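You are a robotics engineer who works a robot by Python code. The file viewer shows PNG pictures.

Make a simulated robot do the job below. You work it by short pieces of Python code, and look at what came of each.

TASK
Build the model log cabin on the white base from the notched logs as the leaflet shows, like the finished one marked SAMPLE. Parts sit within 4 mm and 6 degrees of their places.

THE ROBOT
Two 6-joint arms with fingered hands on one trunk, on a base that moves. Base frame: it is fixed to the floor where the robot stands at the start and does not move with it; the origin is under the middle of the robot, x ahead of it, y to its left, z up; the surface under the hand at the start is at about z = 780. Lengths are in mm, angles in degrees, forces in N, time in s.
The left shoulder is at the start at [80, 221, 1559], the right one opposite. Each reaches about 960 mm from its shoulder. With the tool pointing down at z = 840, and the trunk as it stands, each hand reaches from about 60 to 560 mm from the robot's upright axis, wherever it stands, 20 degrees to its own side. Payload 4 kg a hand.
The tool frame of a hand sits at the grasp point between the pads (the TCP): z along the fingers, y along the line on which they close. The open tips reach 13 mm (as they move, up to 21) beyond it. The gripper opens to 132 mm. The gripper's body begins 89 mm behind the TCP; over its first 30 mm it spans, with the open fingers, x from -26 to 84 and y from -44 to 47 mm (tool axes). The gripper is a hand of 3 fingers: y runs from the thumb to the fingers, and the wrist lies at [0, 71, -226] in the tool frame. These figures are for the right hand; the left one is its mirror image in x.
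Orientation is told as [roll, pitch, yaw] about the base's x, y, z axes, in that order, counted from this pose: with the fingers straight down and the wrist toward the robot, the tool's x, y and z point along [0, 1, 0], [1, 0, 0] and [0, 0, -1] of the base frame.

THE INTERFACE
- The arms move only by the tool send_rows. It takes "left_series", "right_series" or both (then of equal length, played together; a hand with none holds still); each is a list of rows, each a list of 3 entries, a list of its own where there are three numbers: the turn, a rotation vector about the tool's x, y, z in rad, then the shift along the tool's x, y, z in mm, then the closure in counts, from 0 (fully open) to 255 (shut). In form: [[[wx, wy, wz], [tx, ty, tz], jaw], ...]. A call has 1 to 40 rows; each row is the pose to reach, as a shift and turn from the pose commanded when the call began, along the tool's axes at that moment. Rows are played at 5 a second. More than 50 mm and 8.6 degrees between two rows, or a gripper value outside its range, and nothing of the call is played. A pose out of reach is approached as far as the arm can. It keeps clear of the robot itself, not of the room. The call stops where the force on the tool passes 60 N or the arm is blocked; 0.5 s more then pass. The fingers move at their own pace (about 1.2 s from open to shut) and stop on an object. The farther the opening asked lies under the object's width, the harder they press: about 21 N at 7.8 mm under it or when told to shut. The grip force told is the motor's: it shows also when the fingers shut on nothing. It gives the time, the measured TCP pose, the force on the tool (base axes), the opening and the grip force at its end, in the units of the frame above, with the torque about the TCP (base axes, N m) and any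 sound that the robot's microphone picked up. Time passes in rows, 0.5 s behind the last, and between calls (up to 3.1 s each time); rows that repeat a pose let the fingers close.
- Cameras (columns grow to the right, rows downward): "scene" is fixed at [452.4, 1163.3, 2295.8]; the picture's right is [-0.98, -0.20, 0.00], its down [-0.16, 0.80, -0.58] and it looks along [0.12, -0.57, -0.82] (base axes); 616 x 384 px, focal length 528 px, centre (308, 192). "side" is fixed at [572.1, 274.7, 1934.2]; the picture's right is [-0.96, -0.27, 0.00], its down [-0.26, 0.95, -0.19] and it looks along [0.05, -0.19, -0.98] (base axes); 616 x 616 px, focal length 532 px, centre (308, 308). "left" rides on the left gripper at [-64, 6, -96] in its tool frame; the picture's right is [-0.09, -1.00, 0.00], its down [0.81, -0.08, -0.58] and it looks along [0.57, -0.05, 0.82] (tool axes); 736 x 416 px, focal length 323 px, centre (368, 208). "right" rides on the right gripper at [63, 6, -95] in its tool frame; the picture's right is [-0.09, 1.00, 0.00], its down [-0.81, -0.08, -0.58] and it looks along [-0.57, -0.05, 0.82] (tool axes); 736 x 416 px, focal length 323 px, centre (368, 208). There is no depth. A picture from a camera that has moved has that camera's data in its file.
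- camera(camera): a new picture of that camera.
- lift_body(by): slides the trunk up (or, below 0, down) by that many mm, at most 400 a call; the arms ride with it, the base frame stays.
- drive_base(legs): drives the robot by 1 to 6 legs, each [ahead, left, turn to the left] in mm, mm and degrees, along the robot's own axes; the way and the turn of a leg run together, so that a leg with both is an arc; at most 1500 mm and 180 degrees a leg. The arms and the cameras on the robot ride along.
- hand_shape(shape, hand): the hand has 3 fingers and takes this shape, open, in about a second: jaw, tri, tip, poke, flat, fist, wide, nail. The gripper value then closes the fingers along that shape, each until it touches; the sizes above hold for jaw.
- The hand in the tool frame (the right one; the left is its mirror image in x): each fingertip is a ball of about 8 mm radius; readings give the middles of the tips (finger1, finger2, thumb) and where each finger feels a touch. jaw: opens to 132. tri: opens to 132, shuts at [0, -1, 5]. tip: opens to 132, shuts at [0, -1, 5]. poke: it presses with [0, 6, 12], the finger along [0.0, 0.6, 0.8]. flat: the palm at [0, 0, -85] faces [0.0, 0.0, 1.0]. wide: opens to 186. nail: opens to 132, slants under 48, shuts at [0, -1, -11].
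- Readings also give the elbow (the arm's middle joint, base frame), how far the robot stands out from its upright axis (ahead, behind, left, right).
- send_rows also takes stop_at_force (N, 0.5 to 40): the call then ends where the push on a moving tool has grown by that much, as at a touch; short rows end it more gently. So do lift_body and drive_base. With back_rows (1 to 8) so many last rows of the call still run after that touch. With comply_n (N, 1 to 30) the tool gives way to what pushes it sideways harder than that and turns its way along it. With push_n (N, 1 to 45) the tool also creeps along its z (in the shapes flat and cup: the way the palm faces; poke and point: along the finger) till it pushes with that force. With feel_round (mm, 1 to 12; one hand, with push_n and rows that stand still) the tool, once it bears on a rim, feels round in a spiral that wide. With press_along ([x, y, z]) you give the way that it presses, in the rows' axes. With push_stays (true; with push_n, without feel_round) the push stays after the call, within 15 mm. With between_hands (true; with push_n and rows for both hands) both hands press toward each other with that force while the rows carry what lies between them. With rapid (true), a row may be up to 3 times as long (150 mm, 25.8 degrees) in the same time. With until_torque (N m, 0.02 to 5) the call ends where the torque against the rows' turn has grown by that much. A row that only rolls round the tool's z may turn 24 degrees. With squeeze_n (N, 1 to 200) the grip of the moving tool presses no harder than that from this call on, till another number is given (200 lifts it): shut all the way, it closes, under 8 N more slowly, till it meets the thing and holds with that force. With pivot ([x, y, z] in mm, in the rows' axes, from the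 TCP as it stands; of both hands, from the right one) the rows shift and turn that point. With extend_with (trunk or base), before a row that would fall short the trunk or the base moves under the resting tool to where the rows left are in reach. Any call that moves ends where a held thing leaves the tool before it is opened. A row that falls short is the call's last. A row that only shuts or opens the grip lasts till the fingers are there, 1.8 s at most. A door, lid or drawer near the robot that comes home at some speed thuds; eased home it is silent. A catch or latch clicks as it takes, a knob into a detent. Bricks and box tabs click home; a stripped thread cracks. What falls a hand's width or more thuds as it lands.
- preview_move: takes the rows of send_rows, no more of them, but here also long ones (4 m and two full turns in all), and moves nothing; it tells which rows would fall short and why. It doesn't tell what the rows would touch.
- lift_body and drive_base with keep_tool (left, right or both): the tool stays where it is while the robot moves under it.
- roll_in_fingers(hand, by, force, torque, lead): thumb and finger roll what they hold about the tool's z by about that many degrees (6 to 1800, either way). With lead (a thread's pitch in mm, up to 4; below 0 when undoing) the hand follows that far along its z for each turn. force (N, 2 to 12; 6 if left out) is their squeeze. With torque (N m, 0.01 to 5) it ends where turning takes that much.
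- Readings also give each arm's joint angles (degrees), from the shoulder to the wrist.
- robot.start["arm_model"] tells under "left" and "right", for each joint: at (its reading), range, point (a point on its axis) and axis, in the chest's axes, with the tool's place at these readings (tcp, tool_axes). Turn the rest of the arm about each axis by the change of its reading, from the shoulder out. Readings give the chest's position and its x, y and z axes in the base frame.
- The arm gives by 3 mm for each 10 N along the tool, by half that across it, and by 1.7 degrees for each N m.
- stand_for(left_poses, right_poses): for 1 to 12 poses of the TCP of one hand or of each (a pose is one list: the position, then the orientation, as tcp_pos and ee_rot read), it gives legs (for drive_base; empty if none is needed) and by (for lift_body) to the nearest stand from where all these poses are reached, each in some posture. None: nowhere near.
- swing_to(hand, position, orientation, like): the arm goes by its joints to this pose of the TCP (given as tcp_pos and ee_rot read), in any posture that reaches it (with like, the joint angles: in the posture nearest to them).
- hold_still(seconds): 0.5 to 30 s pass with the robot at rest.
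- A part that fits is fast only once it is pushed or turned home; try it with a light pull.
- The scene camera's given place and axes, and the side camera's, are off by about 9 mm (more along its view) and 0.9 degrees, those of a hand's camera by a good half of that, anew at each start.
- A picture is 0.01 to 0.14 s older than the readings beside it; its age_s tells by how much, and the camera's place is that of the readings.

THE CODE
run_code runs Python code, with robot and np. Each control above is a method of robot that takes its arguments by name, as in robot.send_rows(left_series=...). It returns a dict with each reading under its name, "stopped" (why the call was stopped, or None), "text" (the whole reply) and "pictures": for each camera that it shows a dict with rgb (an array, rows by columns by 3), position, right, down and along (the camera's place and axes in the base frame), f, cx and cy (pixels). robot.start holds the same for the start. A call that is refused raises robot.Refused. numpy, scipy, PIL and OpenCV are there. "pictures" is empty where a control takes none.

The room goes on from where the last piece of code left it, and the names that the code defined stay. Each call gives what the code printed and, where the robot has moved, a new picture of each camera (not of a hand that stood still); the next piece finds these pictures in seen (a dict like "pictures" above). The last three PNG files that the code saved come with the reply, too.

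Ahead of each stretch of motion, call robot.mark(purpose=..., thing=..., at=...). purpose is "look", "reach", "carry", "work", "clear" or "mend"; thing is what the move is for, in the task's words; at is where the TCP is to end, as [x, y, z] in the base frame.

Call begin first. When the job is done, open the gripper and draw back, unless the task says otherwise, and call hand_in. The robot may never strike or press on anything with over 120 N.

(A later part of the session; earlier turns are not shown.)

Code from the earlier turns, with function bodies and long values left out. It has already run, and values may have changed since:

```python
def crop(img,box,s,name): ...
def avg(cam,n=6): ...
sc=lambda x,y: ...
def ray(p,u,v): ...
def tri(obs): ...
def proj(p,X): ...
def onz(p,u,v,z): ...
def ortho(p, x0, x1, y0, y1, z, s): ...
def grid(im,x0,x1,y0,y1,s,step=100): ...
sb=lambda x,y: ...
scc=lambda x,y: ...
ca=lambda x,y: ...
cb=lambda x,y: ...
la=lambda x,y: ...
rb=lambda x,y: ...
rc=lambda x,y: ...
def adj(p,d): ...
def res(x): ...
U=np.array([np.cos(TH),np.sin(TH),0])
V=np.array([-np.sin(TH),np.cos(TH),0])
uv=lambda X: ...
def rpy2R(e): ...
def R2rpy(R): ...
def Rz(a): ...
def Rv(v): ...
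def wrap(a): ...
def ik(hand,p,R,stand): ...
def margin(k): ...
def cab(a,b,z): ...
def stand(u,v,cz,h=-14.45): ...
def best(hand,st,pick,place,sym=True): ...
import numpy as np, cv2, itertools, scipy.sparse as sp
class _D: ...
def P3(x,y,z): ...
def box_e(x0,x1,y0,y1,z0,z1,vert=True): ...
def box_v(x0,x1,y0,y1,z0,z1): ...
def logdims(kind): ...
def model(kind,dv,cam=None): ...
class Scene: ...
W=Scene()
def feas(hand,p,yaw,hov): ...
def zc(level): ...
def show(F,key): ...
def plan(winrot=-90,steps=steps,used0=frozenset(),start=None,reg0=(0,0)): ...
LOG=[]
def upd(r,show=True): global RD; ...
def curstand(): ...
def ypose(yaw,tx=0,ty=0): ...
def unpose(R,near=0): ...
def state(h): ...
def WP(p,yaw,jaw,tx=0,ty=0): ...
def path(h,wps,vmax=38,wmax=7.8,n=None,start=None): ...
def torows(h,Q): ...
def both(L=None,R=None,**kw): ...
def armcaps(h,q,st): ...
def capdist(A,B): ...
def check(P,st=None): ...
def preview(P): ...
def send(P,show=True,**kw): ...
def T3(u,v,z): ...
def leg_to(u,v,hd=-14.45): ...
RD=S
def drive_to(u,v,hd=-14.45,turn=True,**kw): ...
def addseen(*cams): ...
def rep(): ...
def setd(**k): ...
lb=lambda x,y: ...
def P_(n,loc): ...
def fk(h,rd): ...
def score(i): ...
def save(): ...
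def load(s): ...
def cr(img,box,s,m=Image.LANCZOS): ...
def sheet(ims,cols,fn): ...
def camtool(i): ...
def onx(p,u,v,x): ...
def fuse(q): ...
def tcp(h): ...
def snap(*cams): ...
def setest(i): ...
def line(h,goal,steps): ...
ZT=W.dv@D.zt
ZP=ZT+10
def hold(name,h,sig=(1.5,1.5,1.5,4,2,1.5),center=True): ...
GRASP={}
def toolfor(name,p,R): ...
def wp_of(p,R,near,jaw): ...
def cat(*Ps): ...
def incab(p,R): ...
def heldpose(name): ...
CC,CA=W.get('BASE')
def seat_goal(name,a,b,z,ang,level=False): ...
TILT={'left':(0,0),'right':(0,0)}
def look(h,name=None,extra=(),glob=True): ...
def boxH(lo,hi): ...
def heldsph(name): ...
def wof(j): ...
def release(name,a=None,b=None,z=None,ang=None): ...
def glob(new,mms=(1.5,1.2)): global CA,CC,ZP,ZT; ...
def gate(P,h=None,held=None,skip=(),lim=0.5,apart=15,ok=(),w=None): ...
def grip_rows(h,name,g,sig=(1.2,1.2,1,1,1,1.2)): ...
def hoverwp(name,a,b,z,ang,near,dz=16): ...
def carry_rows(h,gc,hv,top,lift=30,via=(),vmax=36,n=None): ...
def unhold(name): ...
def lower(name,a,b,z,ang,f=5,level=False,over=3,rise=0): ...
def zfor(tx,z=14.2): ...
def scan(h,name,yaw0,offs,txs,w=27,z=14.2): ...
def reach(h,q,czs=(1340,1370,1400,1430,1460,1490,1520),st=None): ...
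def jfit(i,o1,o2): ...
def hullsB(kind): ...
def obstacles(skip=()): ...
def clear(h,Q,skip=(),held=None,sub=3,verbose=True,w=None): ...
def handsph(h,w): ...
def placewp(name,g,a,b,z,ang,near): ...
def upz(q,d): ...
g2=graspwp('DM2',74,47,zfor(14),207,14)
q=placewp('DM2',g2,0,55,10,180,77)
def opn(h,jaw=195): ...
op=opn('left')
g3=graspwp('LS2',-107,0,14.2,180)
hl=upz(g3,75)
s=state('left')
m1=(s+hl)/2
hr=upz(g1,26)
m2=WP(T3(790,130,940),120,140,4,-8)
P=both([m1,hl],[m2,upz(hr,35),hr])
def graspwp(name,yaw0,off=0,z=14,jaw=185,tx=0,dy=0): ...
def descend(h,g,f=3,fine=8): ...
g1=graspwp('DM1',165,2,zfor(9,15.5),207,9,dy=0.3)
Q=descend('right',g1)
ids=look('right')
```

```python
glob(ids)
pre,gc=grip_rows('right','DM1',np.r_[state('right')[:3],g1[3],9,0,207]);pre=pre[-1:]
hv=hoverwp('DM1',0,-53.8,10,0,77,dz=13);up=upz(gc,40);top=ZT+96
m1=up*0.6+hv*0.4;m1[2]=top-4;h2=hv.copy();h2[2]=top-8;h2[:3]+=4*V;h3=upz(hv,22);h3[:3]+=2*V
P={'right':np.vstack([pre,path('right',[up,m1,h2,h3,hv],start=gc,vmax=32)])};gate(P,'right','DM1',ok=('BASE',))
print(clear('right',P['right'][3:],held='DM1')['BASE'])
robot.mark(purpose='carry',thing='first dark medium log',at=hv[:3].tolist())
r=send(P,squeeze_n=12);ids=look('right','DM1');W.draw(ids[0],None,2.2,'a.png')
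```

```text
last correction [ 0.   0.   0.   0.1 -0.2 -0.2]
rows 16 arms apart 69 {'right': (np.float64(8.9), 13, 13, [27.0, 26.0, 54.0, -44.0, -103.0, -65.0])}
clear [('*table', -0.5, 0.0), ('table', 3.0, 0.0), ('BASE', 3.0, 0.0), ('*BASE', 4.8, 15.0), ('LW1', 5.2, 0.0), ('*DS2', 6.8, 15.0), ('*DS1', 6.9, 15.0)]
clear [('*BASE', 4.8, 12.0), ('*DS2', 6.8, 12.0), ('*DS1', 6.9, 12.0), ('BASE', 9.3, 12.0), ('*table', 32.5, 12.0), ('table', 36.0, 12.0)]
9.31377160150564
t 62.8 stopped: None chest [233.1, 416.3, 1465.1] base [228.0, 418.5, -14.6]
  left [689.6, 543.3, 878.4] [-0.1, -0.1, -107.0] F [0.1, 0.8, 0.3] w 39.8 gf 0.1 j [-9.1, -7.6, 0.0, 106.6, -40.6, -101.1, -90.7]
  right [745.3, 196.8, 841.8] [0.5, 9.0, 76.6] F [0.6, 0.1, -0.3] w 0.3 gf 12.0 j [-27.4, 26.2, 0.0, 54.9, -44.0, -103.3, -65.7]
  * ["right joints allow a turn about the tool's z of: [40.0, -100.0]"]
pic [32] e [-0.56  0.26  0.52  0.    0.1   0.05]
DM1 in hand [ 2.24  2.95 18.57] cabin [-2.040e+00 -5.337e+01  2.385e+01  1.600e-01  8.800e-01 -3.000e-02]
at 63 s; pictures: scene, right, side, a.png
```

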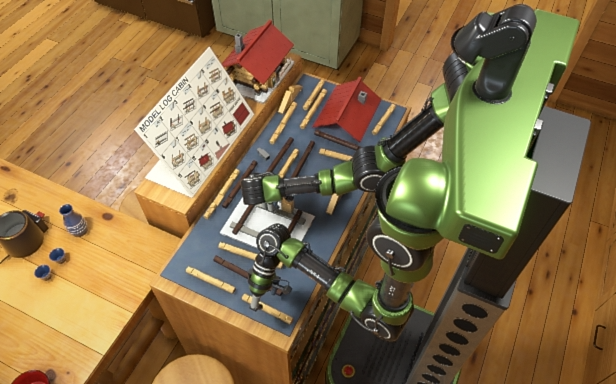

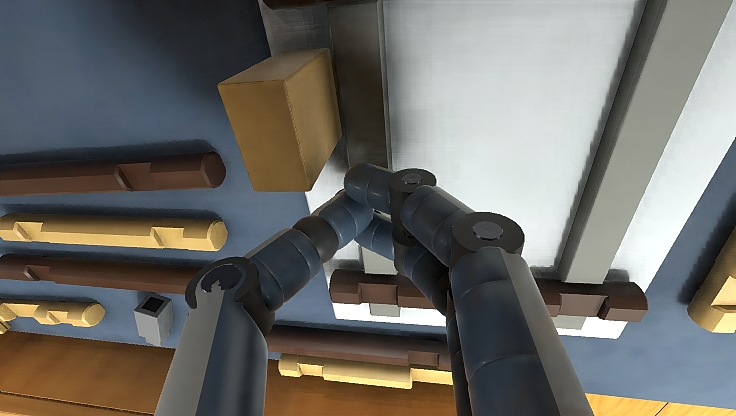

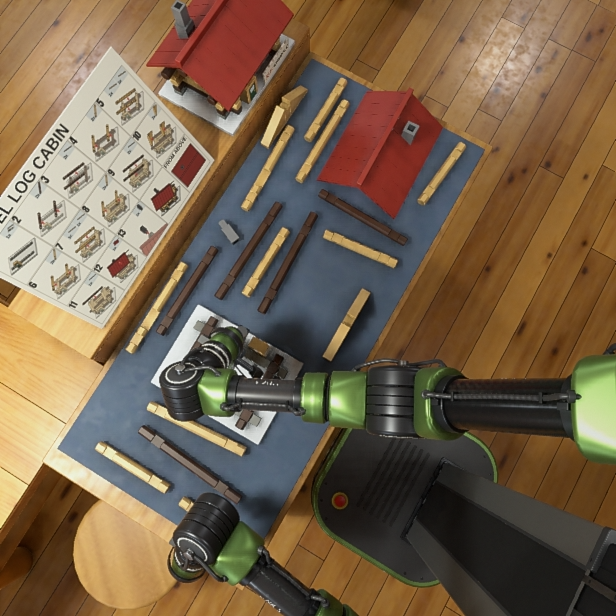

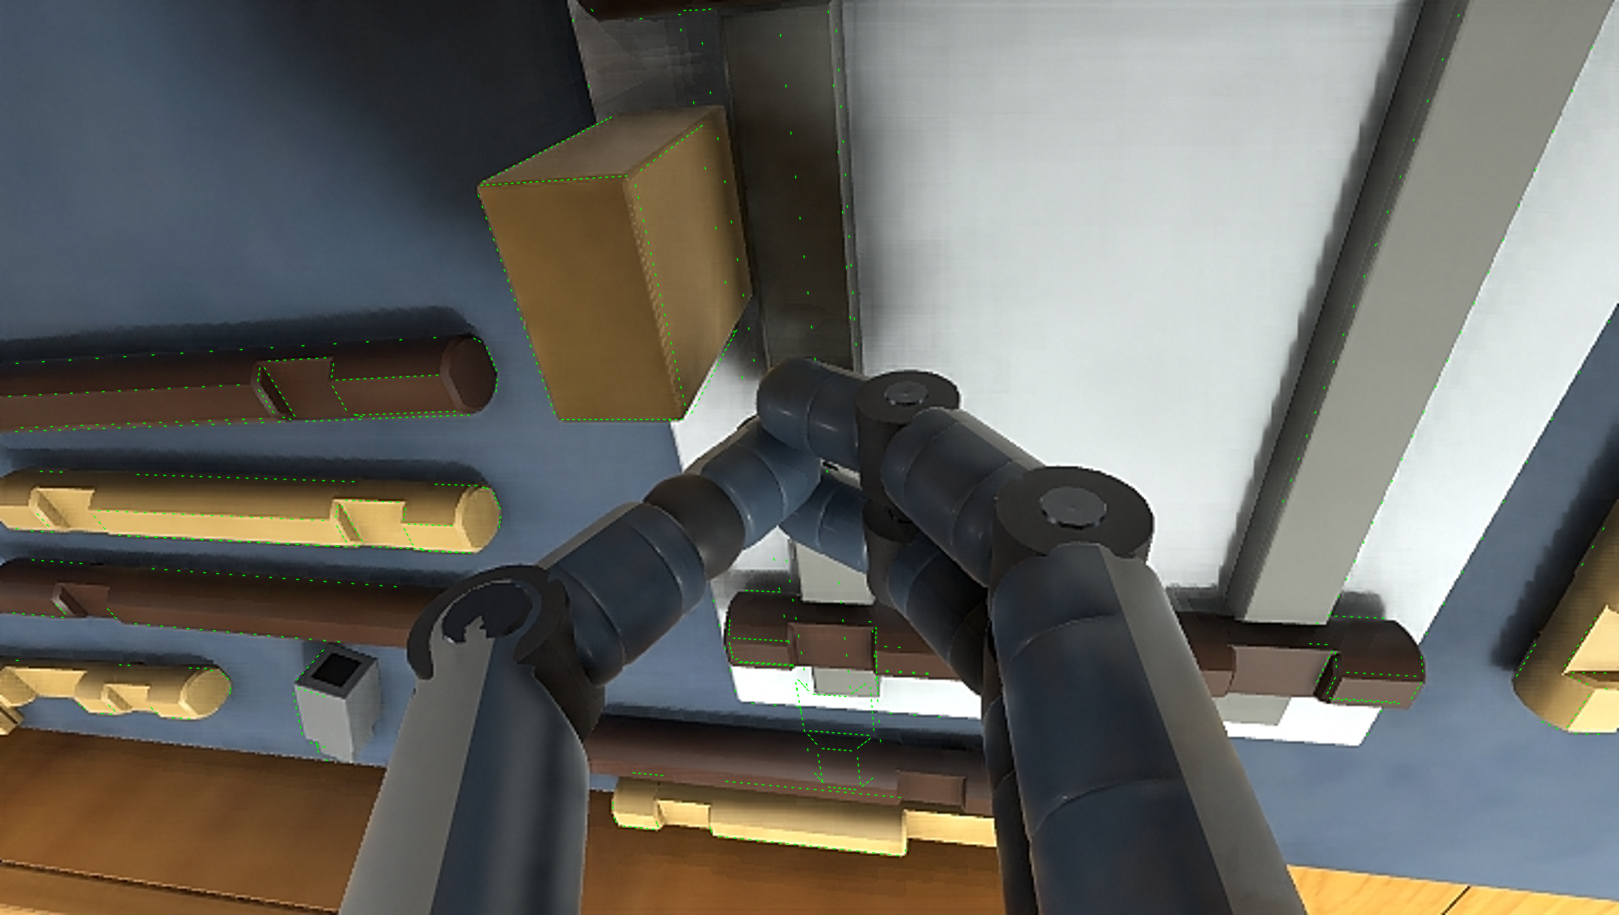

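```python
unhold('DM1');p0={n:W.get(n) for n in('DM1','LW1')}
for n in('DM1','LW1'):I=W.inst[W.world[n]];W.add(n,I['kind'],I['p'],I['R'])
W.pics[ids[0]]['world']=dict(W.world);ids=ids+snap('side','scene')
W.fit(ids,mms=(3,2,1.5),cams=False,dims=False,free=[W.world['DM1'],W.world['LW1']]);setest(ids[0])
for n in p0:print(n,uv(W.get(n)[0]-p0[n][0]),round(W.get(n)[1]-p0[n][1],2))
for r_ in LOG[-4:]:print(r_['time_s'],r_['right_fingertips'])
W.draw(ids[1],(110,220,250,370),7,'a.png');W.draw(ids[0],(230,300,480,416),6,'b.png')
for tx,z in((0,14),(3,14),(5,14),(7,14.2)):
    g=graspwp('DM1',165,2,zfor(tx,z),210,tx);print(tx,end=' ');clear('right',g,w=23.3)
for off in(47,50):
  for tx in(0,4,8):
    g=graspwp('DM2',74,off,zfor(tx,14),210,tx);print(off,tx,end=' ');clear('right',g,w=23.3)
```

```text
DM1 [ 2.7 -0.3 -0. ] 0.57
LW1 [ 0.6  0.3 -0. ] 0.09
52.0 [[11.6, 58.3, 5.2], [-11.4, 58.3, 4.5], [-0.4, -59.7, 4.0]]
56.6 [[11.9, 19.9, 6.5], [-12.3, 20.1, 5.5], [0.1, -22.3, 4.1]]
59.0 [[11.9, 19.9, 6.5], [-11.3, 20.7, 5.2], [0.1, -22.3, 4.1]]
62.8 [[12.6, 2.5, 4.8], [-11.9, 1.3, 4.0], [0.5, -4.7, 3.3]]
0 clear [('LW1', -3.8, 0.0), ('table', 1.1, 0.0), ('DM1', 1.3, 0.0), ('BASE', 2.7, 0.0), ('shelf', 11.9, 0.0), ('DL2', 16.6, 0.0), ('leaflet', 24.0, 0.0)]
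3 clear [('LW1', -2.2, 0.0), ('table', 0.9, 0.0), ('DM1', 1.4, 0.0), ('BASE', 1.9, 0.0), ('shelf', 14.7, 0.0), ('DL2', 15.5, 0.0), ('leaflet', 25.8, 0.0)]
5 clear [('LW1', -1.0, 0.0), ('table', 0.8, 0.0), ('BASE', 1.3, 0.0), ('DM1', 1.4, 0.0), ('DL2', 14.8, 0.0), ('shelf', 16.6, 0.0), ('leaflet', 27.3, 0.0)]
7 clear [('LW1', 0.2, 0.0), ('BASE', 0.9, 0.0), ('table', 0.9, 0.0), ('DM1', 1.5, 0.0), ('DL2', 14.1, 0.0), ('shelf', 18.7, 0.0), ('DS1', 27.1, 0.0)]
47 0 clear [('ROOF', -2.4, 0.0), ('table', 1.1, 0.0), ('DM2', 1.3, 0.0), ('LS4', 11.1, 0.0)]
47 4 clear [('ROOF', 0.0, 0.0), ('table', 0.9, 0.0), ('DM2', 1.4, 0.0), ('LS4', 9.5, 0.0)]
47 8 clear [('table', 0.7, 0.0), ('DM2', 1.5, 0.0), ('ROOF', 2.2, 0.0), ('LS4', 7.8, 0.0)]
50 0 clear [('ROOF', -0.9, 0.0), ('table', 1.1, 0.0), ('DM2', 1.3, 0.0), ('LS4', 10.8, 0.0)]
50 4 clear [('table', 0.9, 0.0), ('ROOF', 1.2, 0.0), ('DM2', 1.4, 0.0), ('LS4', 9.2, 0.0)]
50 8 clear [('table', 0.7, 0.0), ('DM2', 1.5, 0.0), ('ROOF', 3.3, 0.0), ('LS4', 7.5, 0.0)]
at 65 s; pictures: a.png, b.png
```

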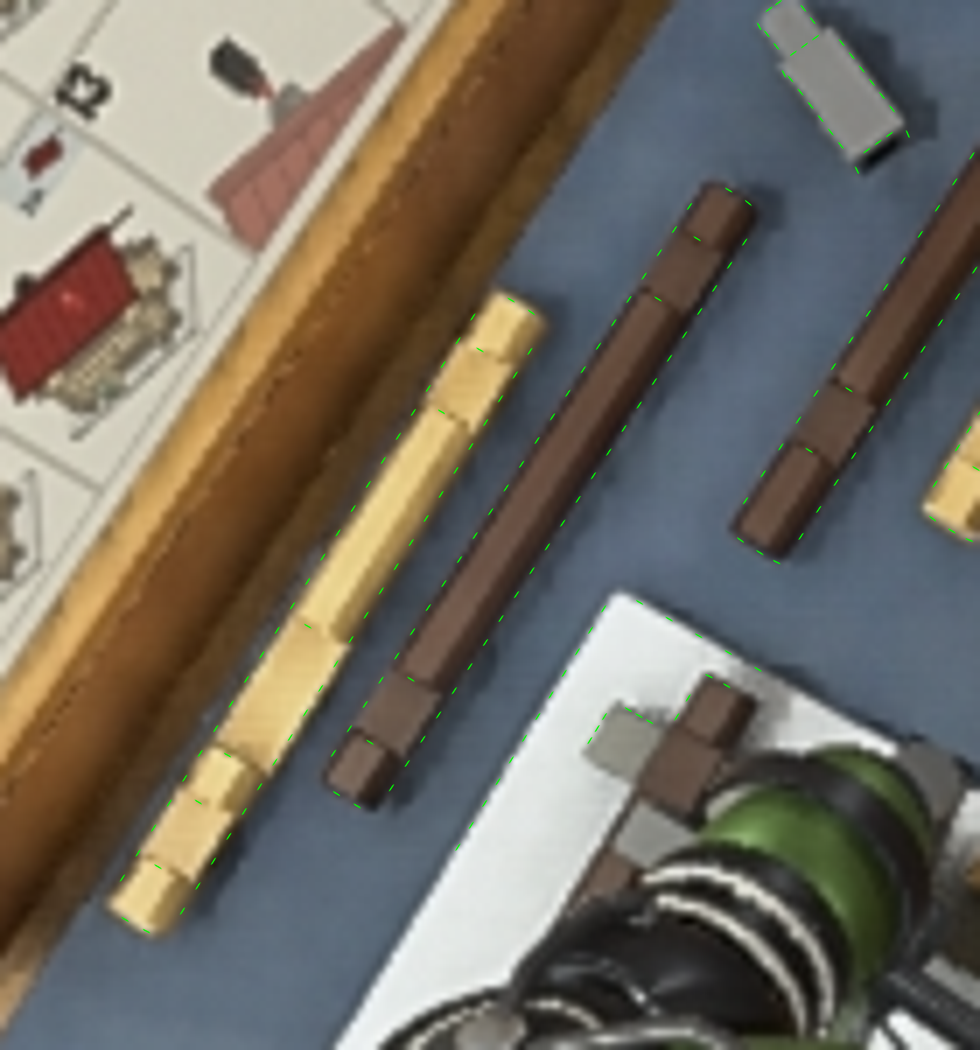

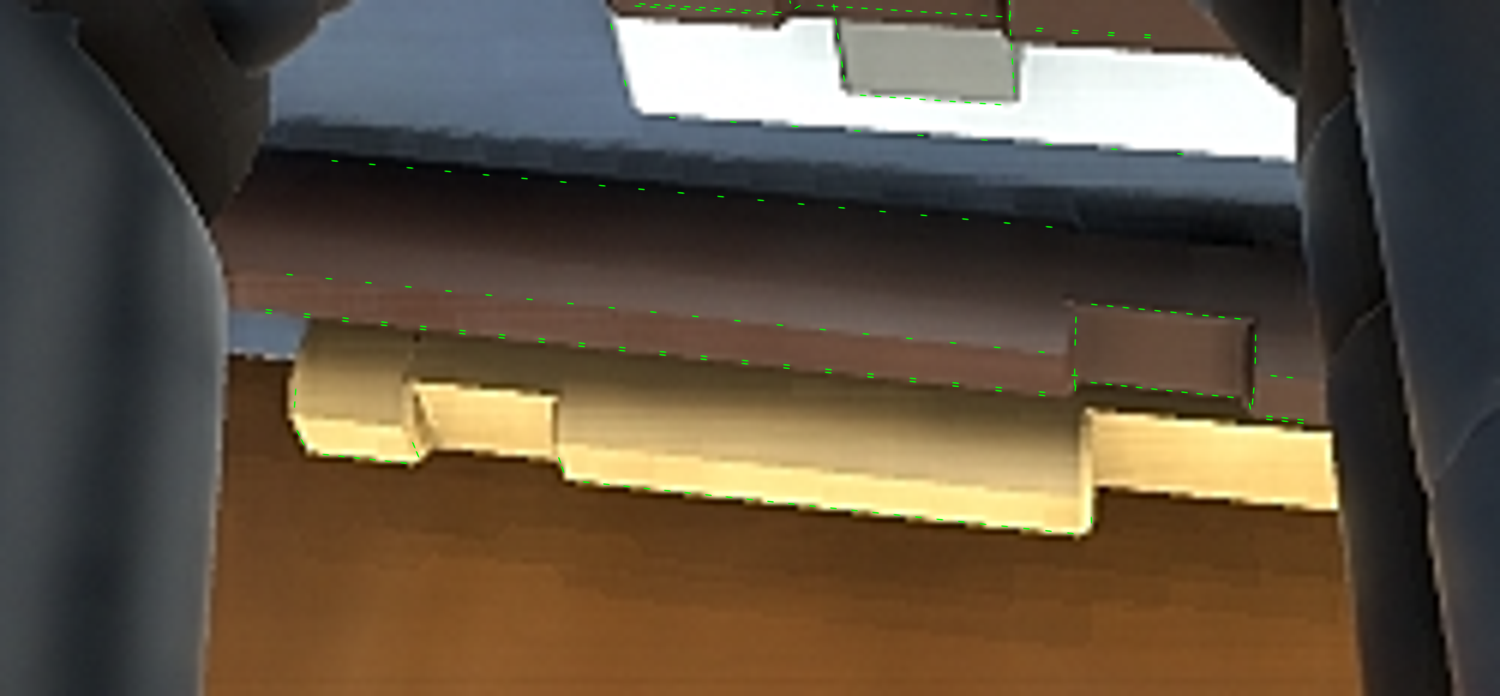

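```python
glob(ids[:1]);g1=graspwp('DM1',165,2,zfor(5,14.3),209,5,dy=-1.0);clear('right',g1)
s=state('right');up=upz(s,28);up[6]=235;up[:3]+=12*U;hr=upz(g1,22);m1=(up+hr)/2;m1[2]=ZT+78;m1[6]=209
P={'right':path('right',[up,m1,upz(hr,22),hr])};gate(P)
robot.mark(purpose='mend',thing='first dark medium log',at=g1[:3].tolist())
r=send(P);ids=look('right');glob(ids);W.draw(ids[0],None,2.2,'a.png');print(r['right_fingertips'])
```

```text
clear [('LW1', -0.5, 0.0), ('DM1', 0.8, 0.0), ('table', 1.0, 0.0), ('BASE', 1.3, 0.0), ('DL2', 14.8, 0.0), ('shelf', 16.4, 0.0), ('leaflet', 27.0, 0.0)]
rows 14 arms apart 74 {'right': (np.float64(7.1), 12, 12, [9.0, 33.0, 42.0, -12.0, -31.0, -163.0])}
clear [('DM1', 12.2, 13.0), ('LW1', 13.6, 13.0), ('BASE', 15.3, 0.0), ('shelf', 22.9, 13.0), ('table', 23.0, 13.0), ('DL2', 28.2, 13.0), ('leaflet', 29.0, 13.0)]
t 68.4 stopped: None chest [233.1, 415.8, 1465.1] base [228.0, 418.5, -14.6]
  left [689.3, 543.1, 878.6] [-0.1, 0.0, -107.0] F [-0.5, -0.1, 0.8] w 39.8 gf 0.1 j [-9.1, -7.6, 0.0, 106.7, -40.6, -101.1, -90.7]
  right [894.5, 105.9, 826.8] [0.4, 5.1, 165.7] F [0.4, 0.6, -0.2] w 23.7 gf 0.0 j [-9.4, 32.8, 0.0, 42.3, -13.1, -30.9, -162.6]
  * ["right joints allow a turn about the tool's z of: [40.0, 0.0]"]
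pic [35] e [ 1.18  0.32 -0.16 -0.05 -0.04  0.04]
[[12.2, 19.9, 4.7], [-12.2, 20.2, 5.3], [0.0, -21.3, 3.9]]
at 68 s; pictures: scene, right, side, a.png
```

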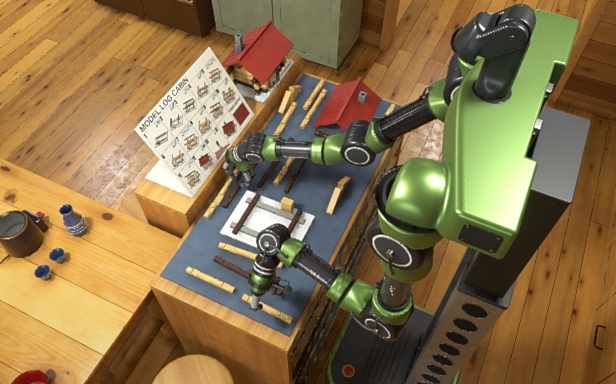

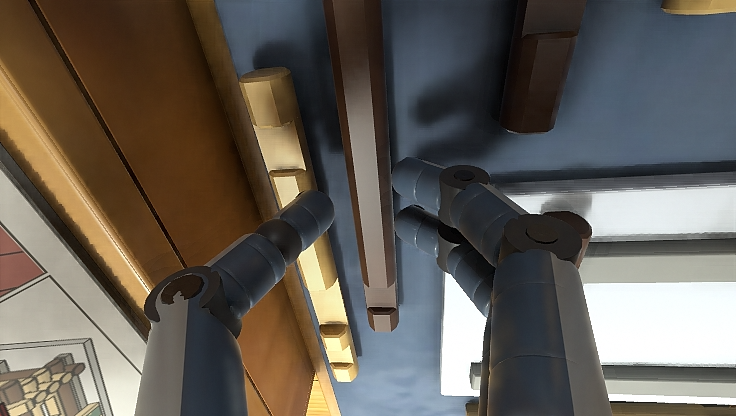

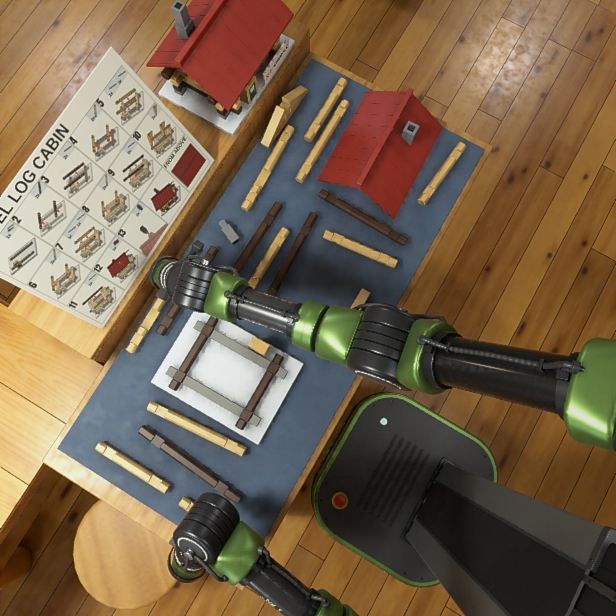

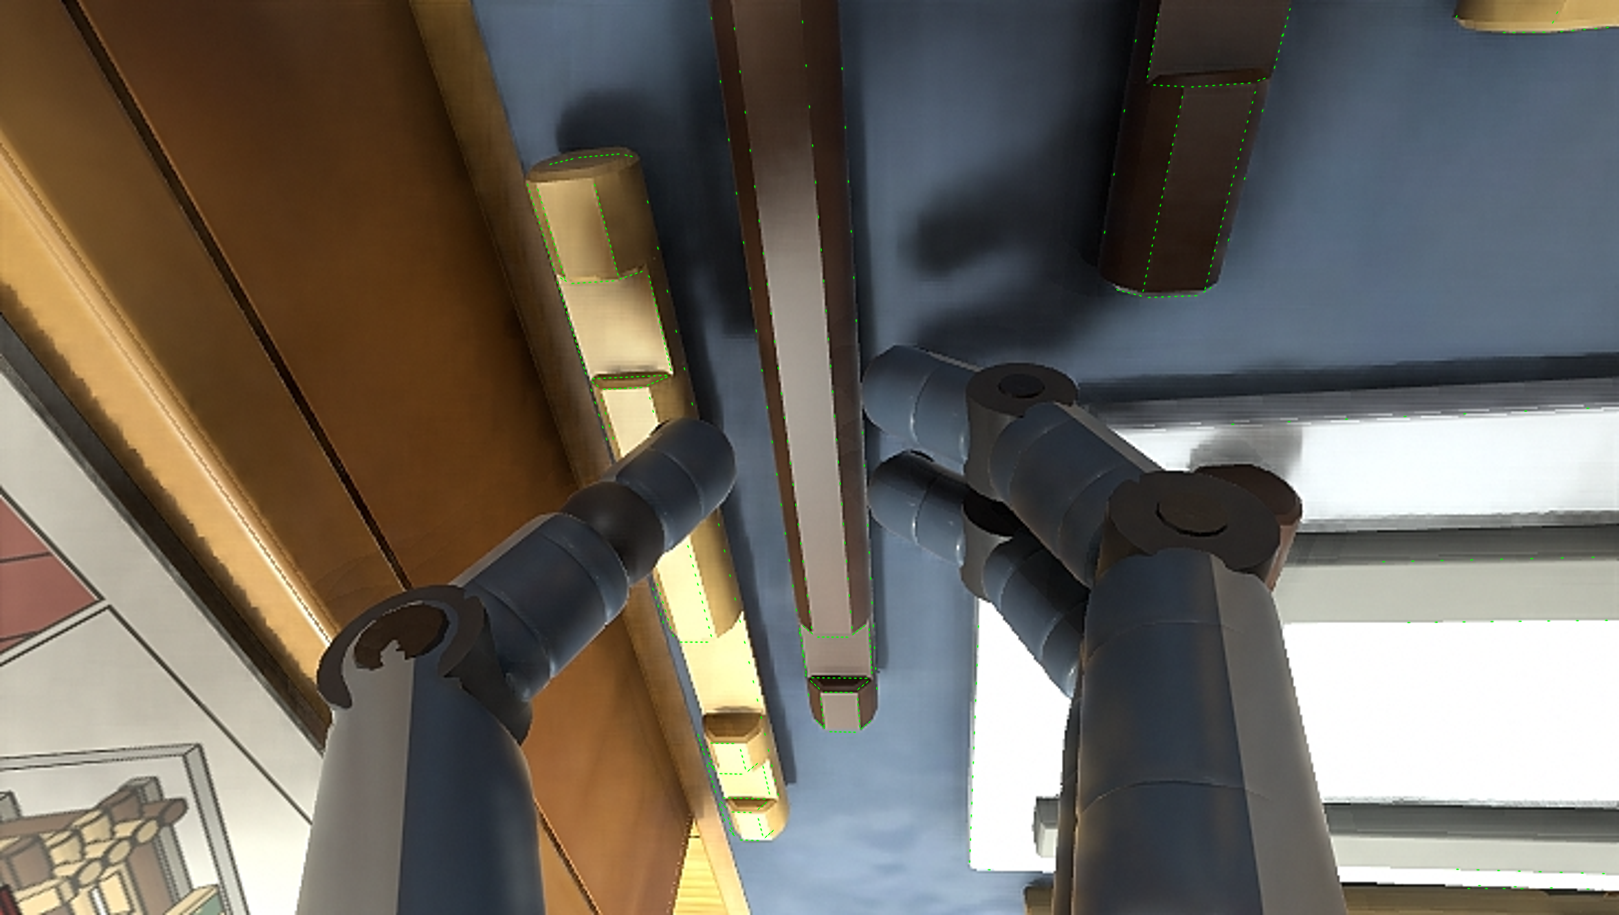

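```python
g1=graspwp('DM1',165,2,zfor(5,14.3),209,5,dy=-0.8);Q=descend('right',g1);clear('right',Q);print((g1-state('right')).round(1))
r=send({'right':Q},stop_at_force=4);ids=look('right');d=g1-state('right');print(d.round(1))
if abs(d[2])<1.2 and np.hypot(d[0],d[1])<2.5:
    r=send({'right':opn('right',255)[None]},squeeze_n=12);print(r['right_fingertips'])
    GRASP['right']=tcp('right');hold('DM1','right',sig=(1.2,2,1,2,1,1.2));TILT['right']=(5,0);ids=look('right','DM1')
W.draw(ids[0],None,2.2,'a.png')
```

```text
clear [('LW1', -0.6, 6.0), ('BASE', 1.0, 6.0), ('table', 1.0, 6.0), ('DM1', 1.0, 6.0), ('DL2', 14.3, 6.0), ('shelf', 17.0, 4.0), ('leaflet', 27.0, 1.3)]
[ -1.8   0.1 -21.5  -0.3  -0.1  -0.3   0. ]
t 70.4 stopped: None chest [232.7, 416.6, 1464.4] base [228.0, 418.5, -14.6]
  left [689.3, 543.0, 878.6] [-0.1, 0.0, -107.0] F [0.2, -0.2, 0.4] w 39.8 gf 0.0 j [-9.1, -7.6, 0.0, 106.6, -40.6, -101.1, -90.7]
  right [891.6, 107.7, 804.5] [-0.2, 5.2, 165.7] F [1.1, -0.5, 1.0] w 23.8 gf 0.1 j [-9.2, 35.1, 0.0, 34.4, -14.5, -25.0, -160.3]
  * ['right_touch: [-, [-10.6, 34.5, 1.4], -]', "right joints allow a turn about the tool's z of: [30.0, 0.0]"]
pic [36] e [ 1.13 -0.19 -0.69  0.01 -0.06  0.03]
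[ 0.  -0.6  0.4 -0.2 -0.3  0.3  0. ]
t 72.1 stopped: None chest [233.0, 416.5, 1464.4] base [228.0, 418.5, -14.6]
  left [689.4, 543.0, 878.5] [-0.1, 0.0, -107.0] F [0.9, 0.6, -0.1] w 39.8 gf 0.0 j [-9.1, -7.6, 0.0, 106.6, -40.6, -101.1, -90.7]
  right [892.6, 107.8, 805.0] [-0.2, 5.2, 165.7] F [-0.3, 0.3, 0.8] w 17.0 gf 12.3 j [-9.3, 34.7, 0.0, 35.1, -14.4, -25.4, -160.5]
  * ['left_mean force: [-0.26, -0.12, 0.04]', 'right_mean force: [0.11, -0.1, 0.5]', 'right_touch: [[12.5, 10.3, 5.0], [-11.1, 10.4, 4.8], [0.6, -9.8, 5.2]]', "right joints allow a turn about the tool's z of: [30.0, 0.0]"]
[[12.1, 16.1, 5.5], [-12.1, 16.1, 4.6], [0.1, -15.6, 3.4]]
pic [37] e [-0.11 -0.36 -0.52 -0.01 -0.06  0.02]
DM1 in hand [ 2.85  0.94 15.18] cabin [ 164.64 -109.43   -9.36   88.97   -0.18   -0.49]
at 72 s; pictures: scene, right, side, a.png
```

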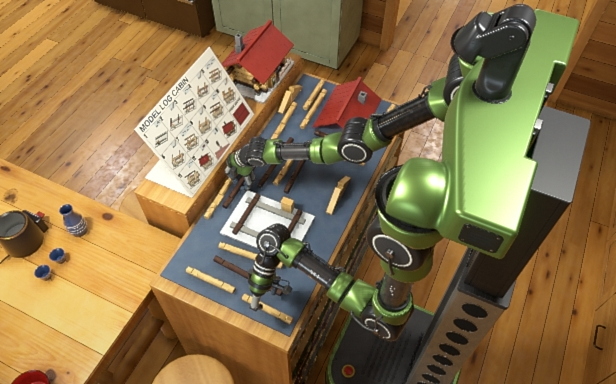

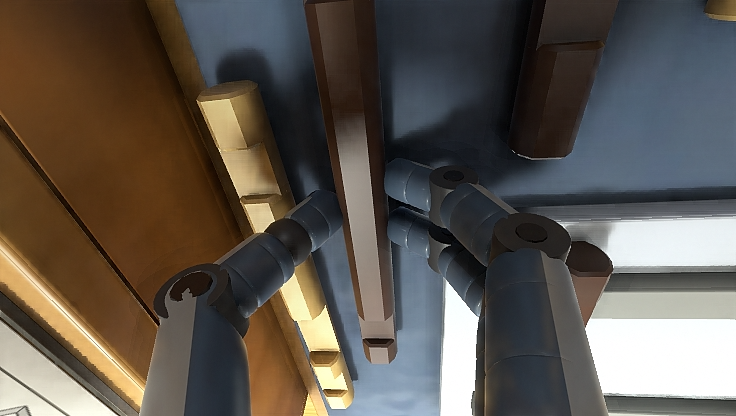

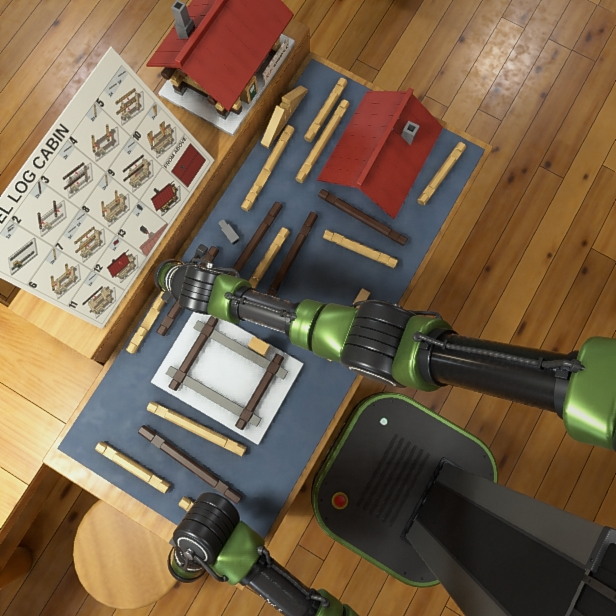

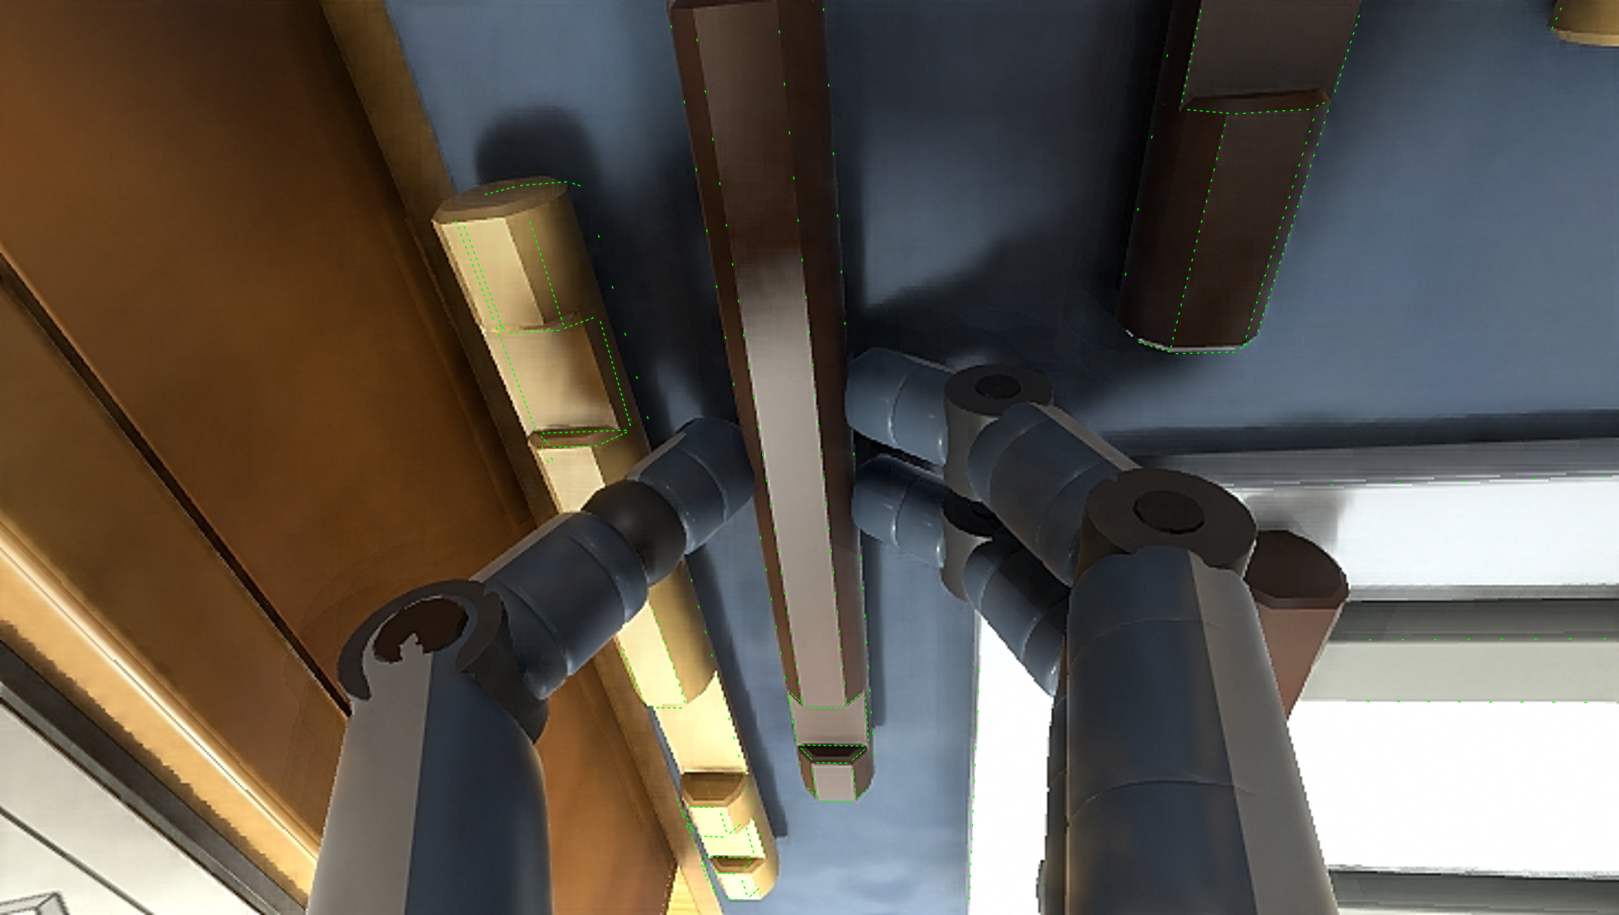

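```python
def moved(n,pics,mms=(5,3,2,1.5)):
    I=W.inst[W.world[n]];p0,a0=W.get(n);W.add(n,I['kind'],I['p'],I['R'],mode=I['mode'],sig=I['sig'])
    for i in pics:W.pics[i]['world'][n]=W.world[n]
    W.fit(pics,mms=mms,cams=False,dims=False,free=[W.world[n]]);print(n,'moved',uv(W.get(n)[0]-p0),round(W.get(n)[1]-a0,1))
moved('LW1',ids);setest(ids[0])
gc=state('right');hv=hoverwp('DM1',0,-53.8,10,0,77,dz=13);hv[4:6]=5,0;up=upz(gc,40);top=ZT+96
m1=up*0.6+hv*0.4;m1[2]=top-4;h2=hv.copy();h2[2]=top-8;h2[:3]+=4*V;h3=upz(hv,22);h3[:3]+=2*V
P={'right':path('right',[up,m1,h2,h3,hv],vmax=32)};gate(P,'right','DM1')
robot.mark(purpose='carry',thing='first dark medium log',at=hv[:3].tolist())
r=send(P);ids=look('right','DM1');W.draw(ids[0],None,2.2,'a.png')
```

```text
LW1 moved [-0.5 -0.5  0. ] 1.7
rows 16 arms apart 80 {'right': (np.float64(7.1), 1, 12, [26.0, 25.0, 58.0, -41.0, -101.0, -67.0])}
clear [('*BASE', 5.0, 15.0), ('*DS1', 6.4, 15.0), ('*DS2', 6.5, 15.0), ('BASE', 10.2, 15.0), ('LW1', 12.2, 0.0), ('*table', 14.6, 0.0), ('table', 16.2, 0.0)]
t 75.9 stopped: None chest [233.3, 416.8, 1464.1] base [228.0, 418.5, -14.6]
  left [689.5, 543.3, 878.4] [-0.1, -0.1, -107.0] F [0.3, 1.1, 0.0] w 39.8 gf 0.0 j [-9.1, -7.6, 0.0, 106.6, -40.6, -101.1, -90.7]
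  right [748.7, 196.6, 837.1] [0.1, 5.1, 76.6] F [0.5, -0.5, -1.5] w 16.9 gf 12.0 j [-25.9, 25.0, 0.0, 57.2, -41.0, -101.3, -66.7]
  * ['right_touch: [[11.5, 9.8, 6.0], [-10.7, 9.8, 4.7], [0.1, -10.1, 5.2]]', "right joints allow a turn about the tool's z of: [50.0, -100.0]"]
pic [38] e [-0.49 -0.02  0.43 -0.    0.11 -0.07]
DM1 in hand [ 2.89  1.03 15.13] cabin [  0.48 -53.56  23.08  -0.32   0.21  -0.17]
at 76 s; pictures: scene, right, side, a.png
```

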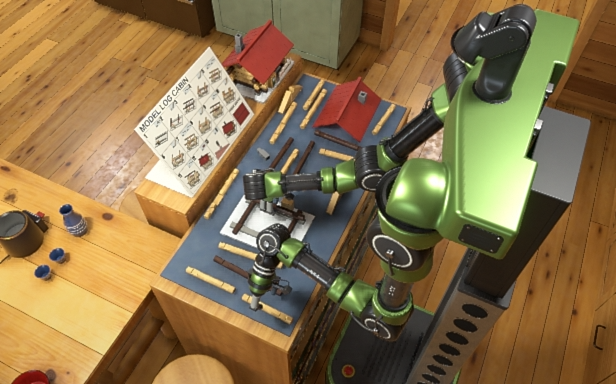

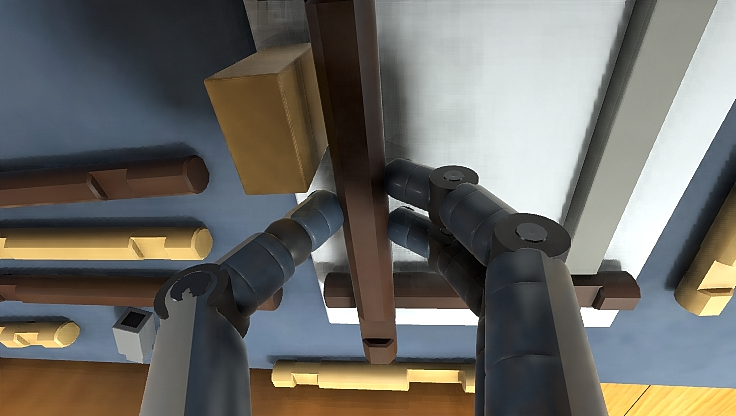

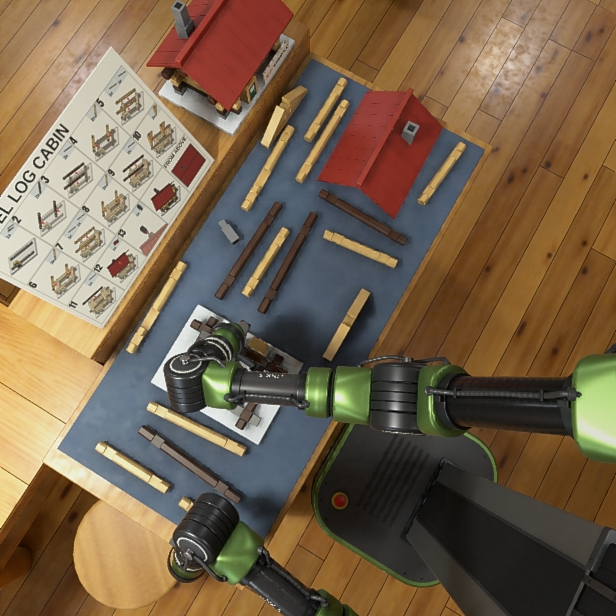

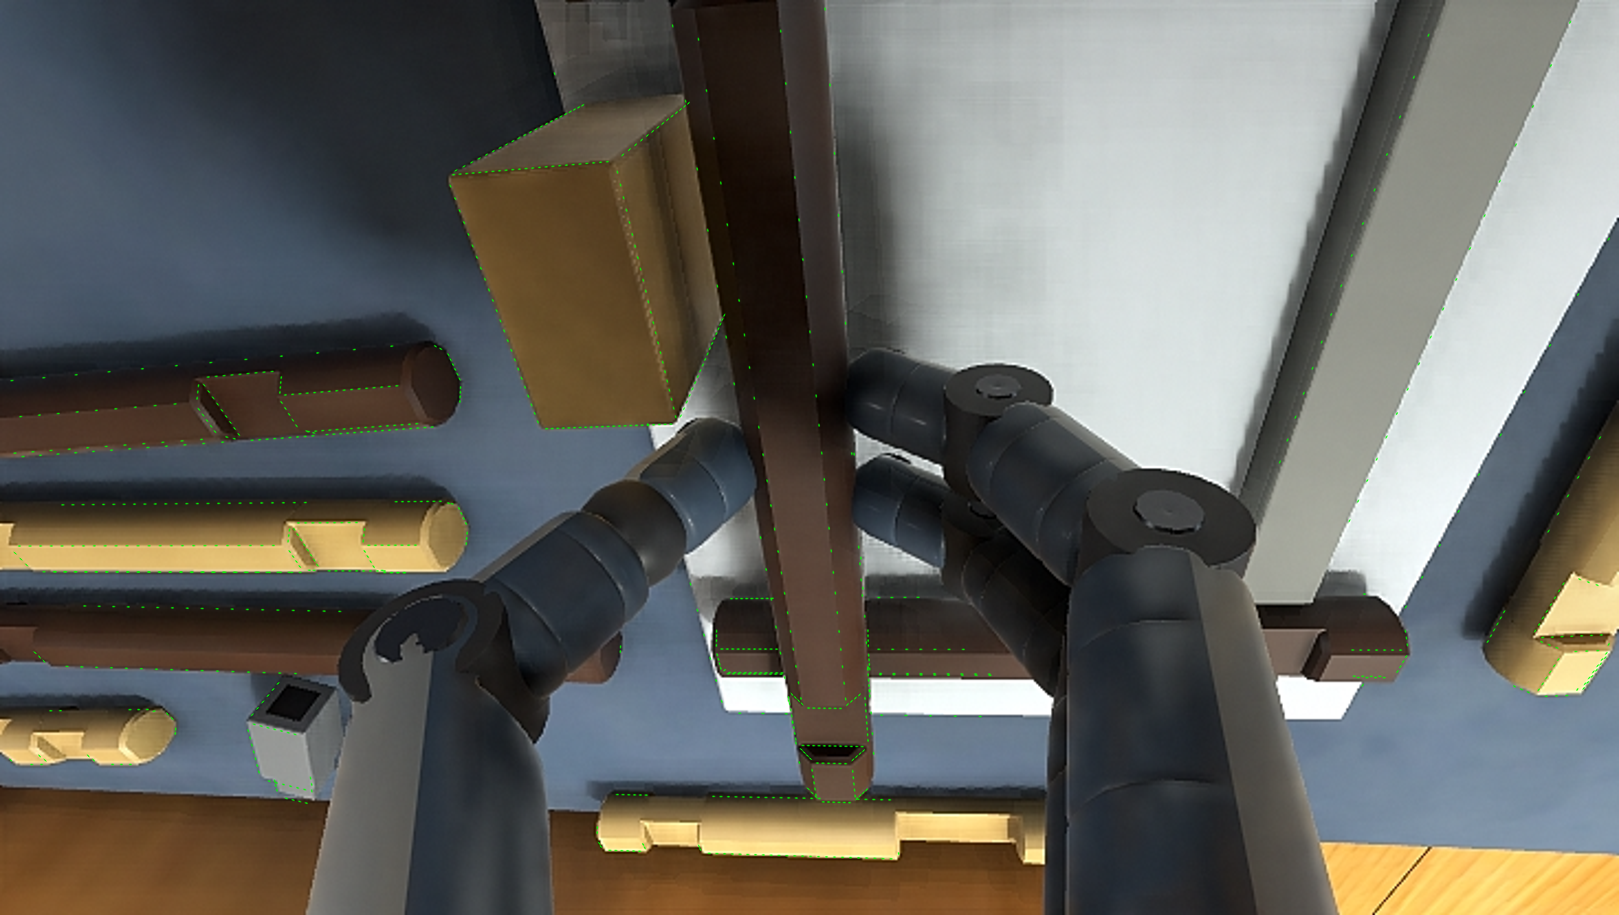

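```python
glob(ids);print(incab(*W.pose(W.world['DS1'])),incab(*W.pose(W.world['DS2'])),incab(*heldpose('DM1')))
g=lower('DM1',0.4,-55,10,-0.1);ids=look('right','DM1');W.draw(ids[0],None,2,'a.png')
```

```text
[80.59 -0.49  1.04 90.12 -0.    0.  ] [-79.57  -0.24   1.29  90.09   0.     0.  ] [  0.56 -53.55  23.07  -0.32   0.13  -0.15]
shift [ -0.51  -1.38 -13.06   0.22  -0.06  -0.06]
t 78.8 stopped: stopped in row 11 (right hand): the force on the tool changed by as much as was asked; the commanded pose now lies on the row's line, as far along as the tool got chest [233.2, 416.7, 1464.0] base [228.0, 418.5, -14.6]
  left [689.7, 543.2, 878.4] [-0.1, -0.1, -107.0] F [-0.7, -0.4, 0.2] w 39.8 gf 0.0 j [-9.1, -7.5, 0.0, 106.5, -40.6, -101.1, -90.7]
  right [747.8, 196.5, 826.5] [0.1, 5.1, 76.6] F [0.3, 0.2, 0.7] w 17.5 gf 12.1 j [-25.8, 25.4, 0.0, 54.6, -40.8, -99.6, -65.4]
  * ['right_touch: [[12.1, 10.3, 5.3], [-10.9, 10.1, 5.4], [0.4, -10.2, 4.6]]', "right joints allow a turn about the tool's z of: [240.0, -100.0]", "stopped in row 11 (right hand): the force on the tool changed by as much as was asked; the commanded pose now lies on the row's line, as far along as the tool got"]
height over seat 2.1 torque [-0.03, -0.01, 0.02]
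pic [39] e [-0.57  0.23 -0.27  0.02  0.01 -0.05]
DM1 in hand [ 2.46  0.61 15.4 ] cabin [ -0.29 -55.48  11.43  -0.19  -0.44   0.25]
at 79 s; pictures: scene, right, side, a.png
```

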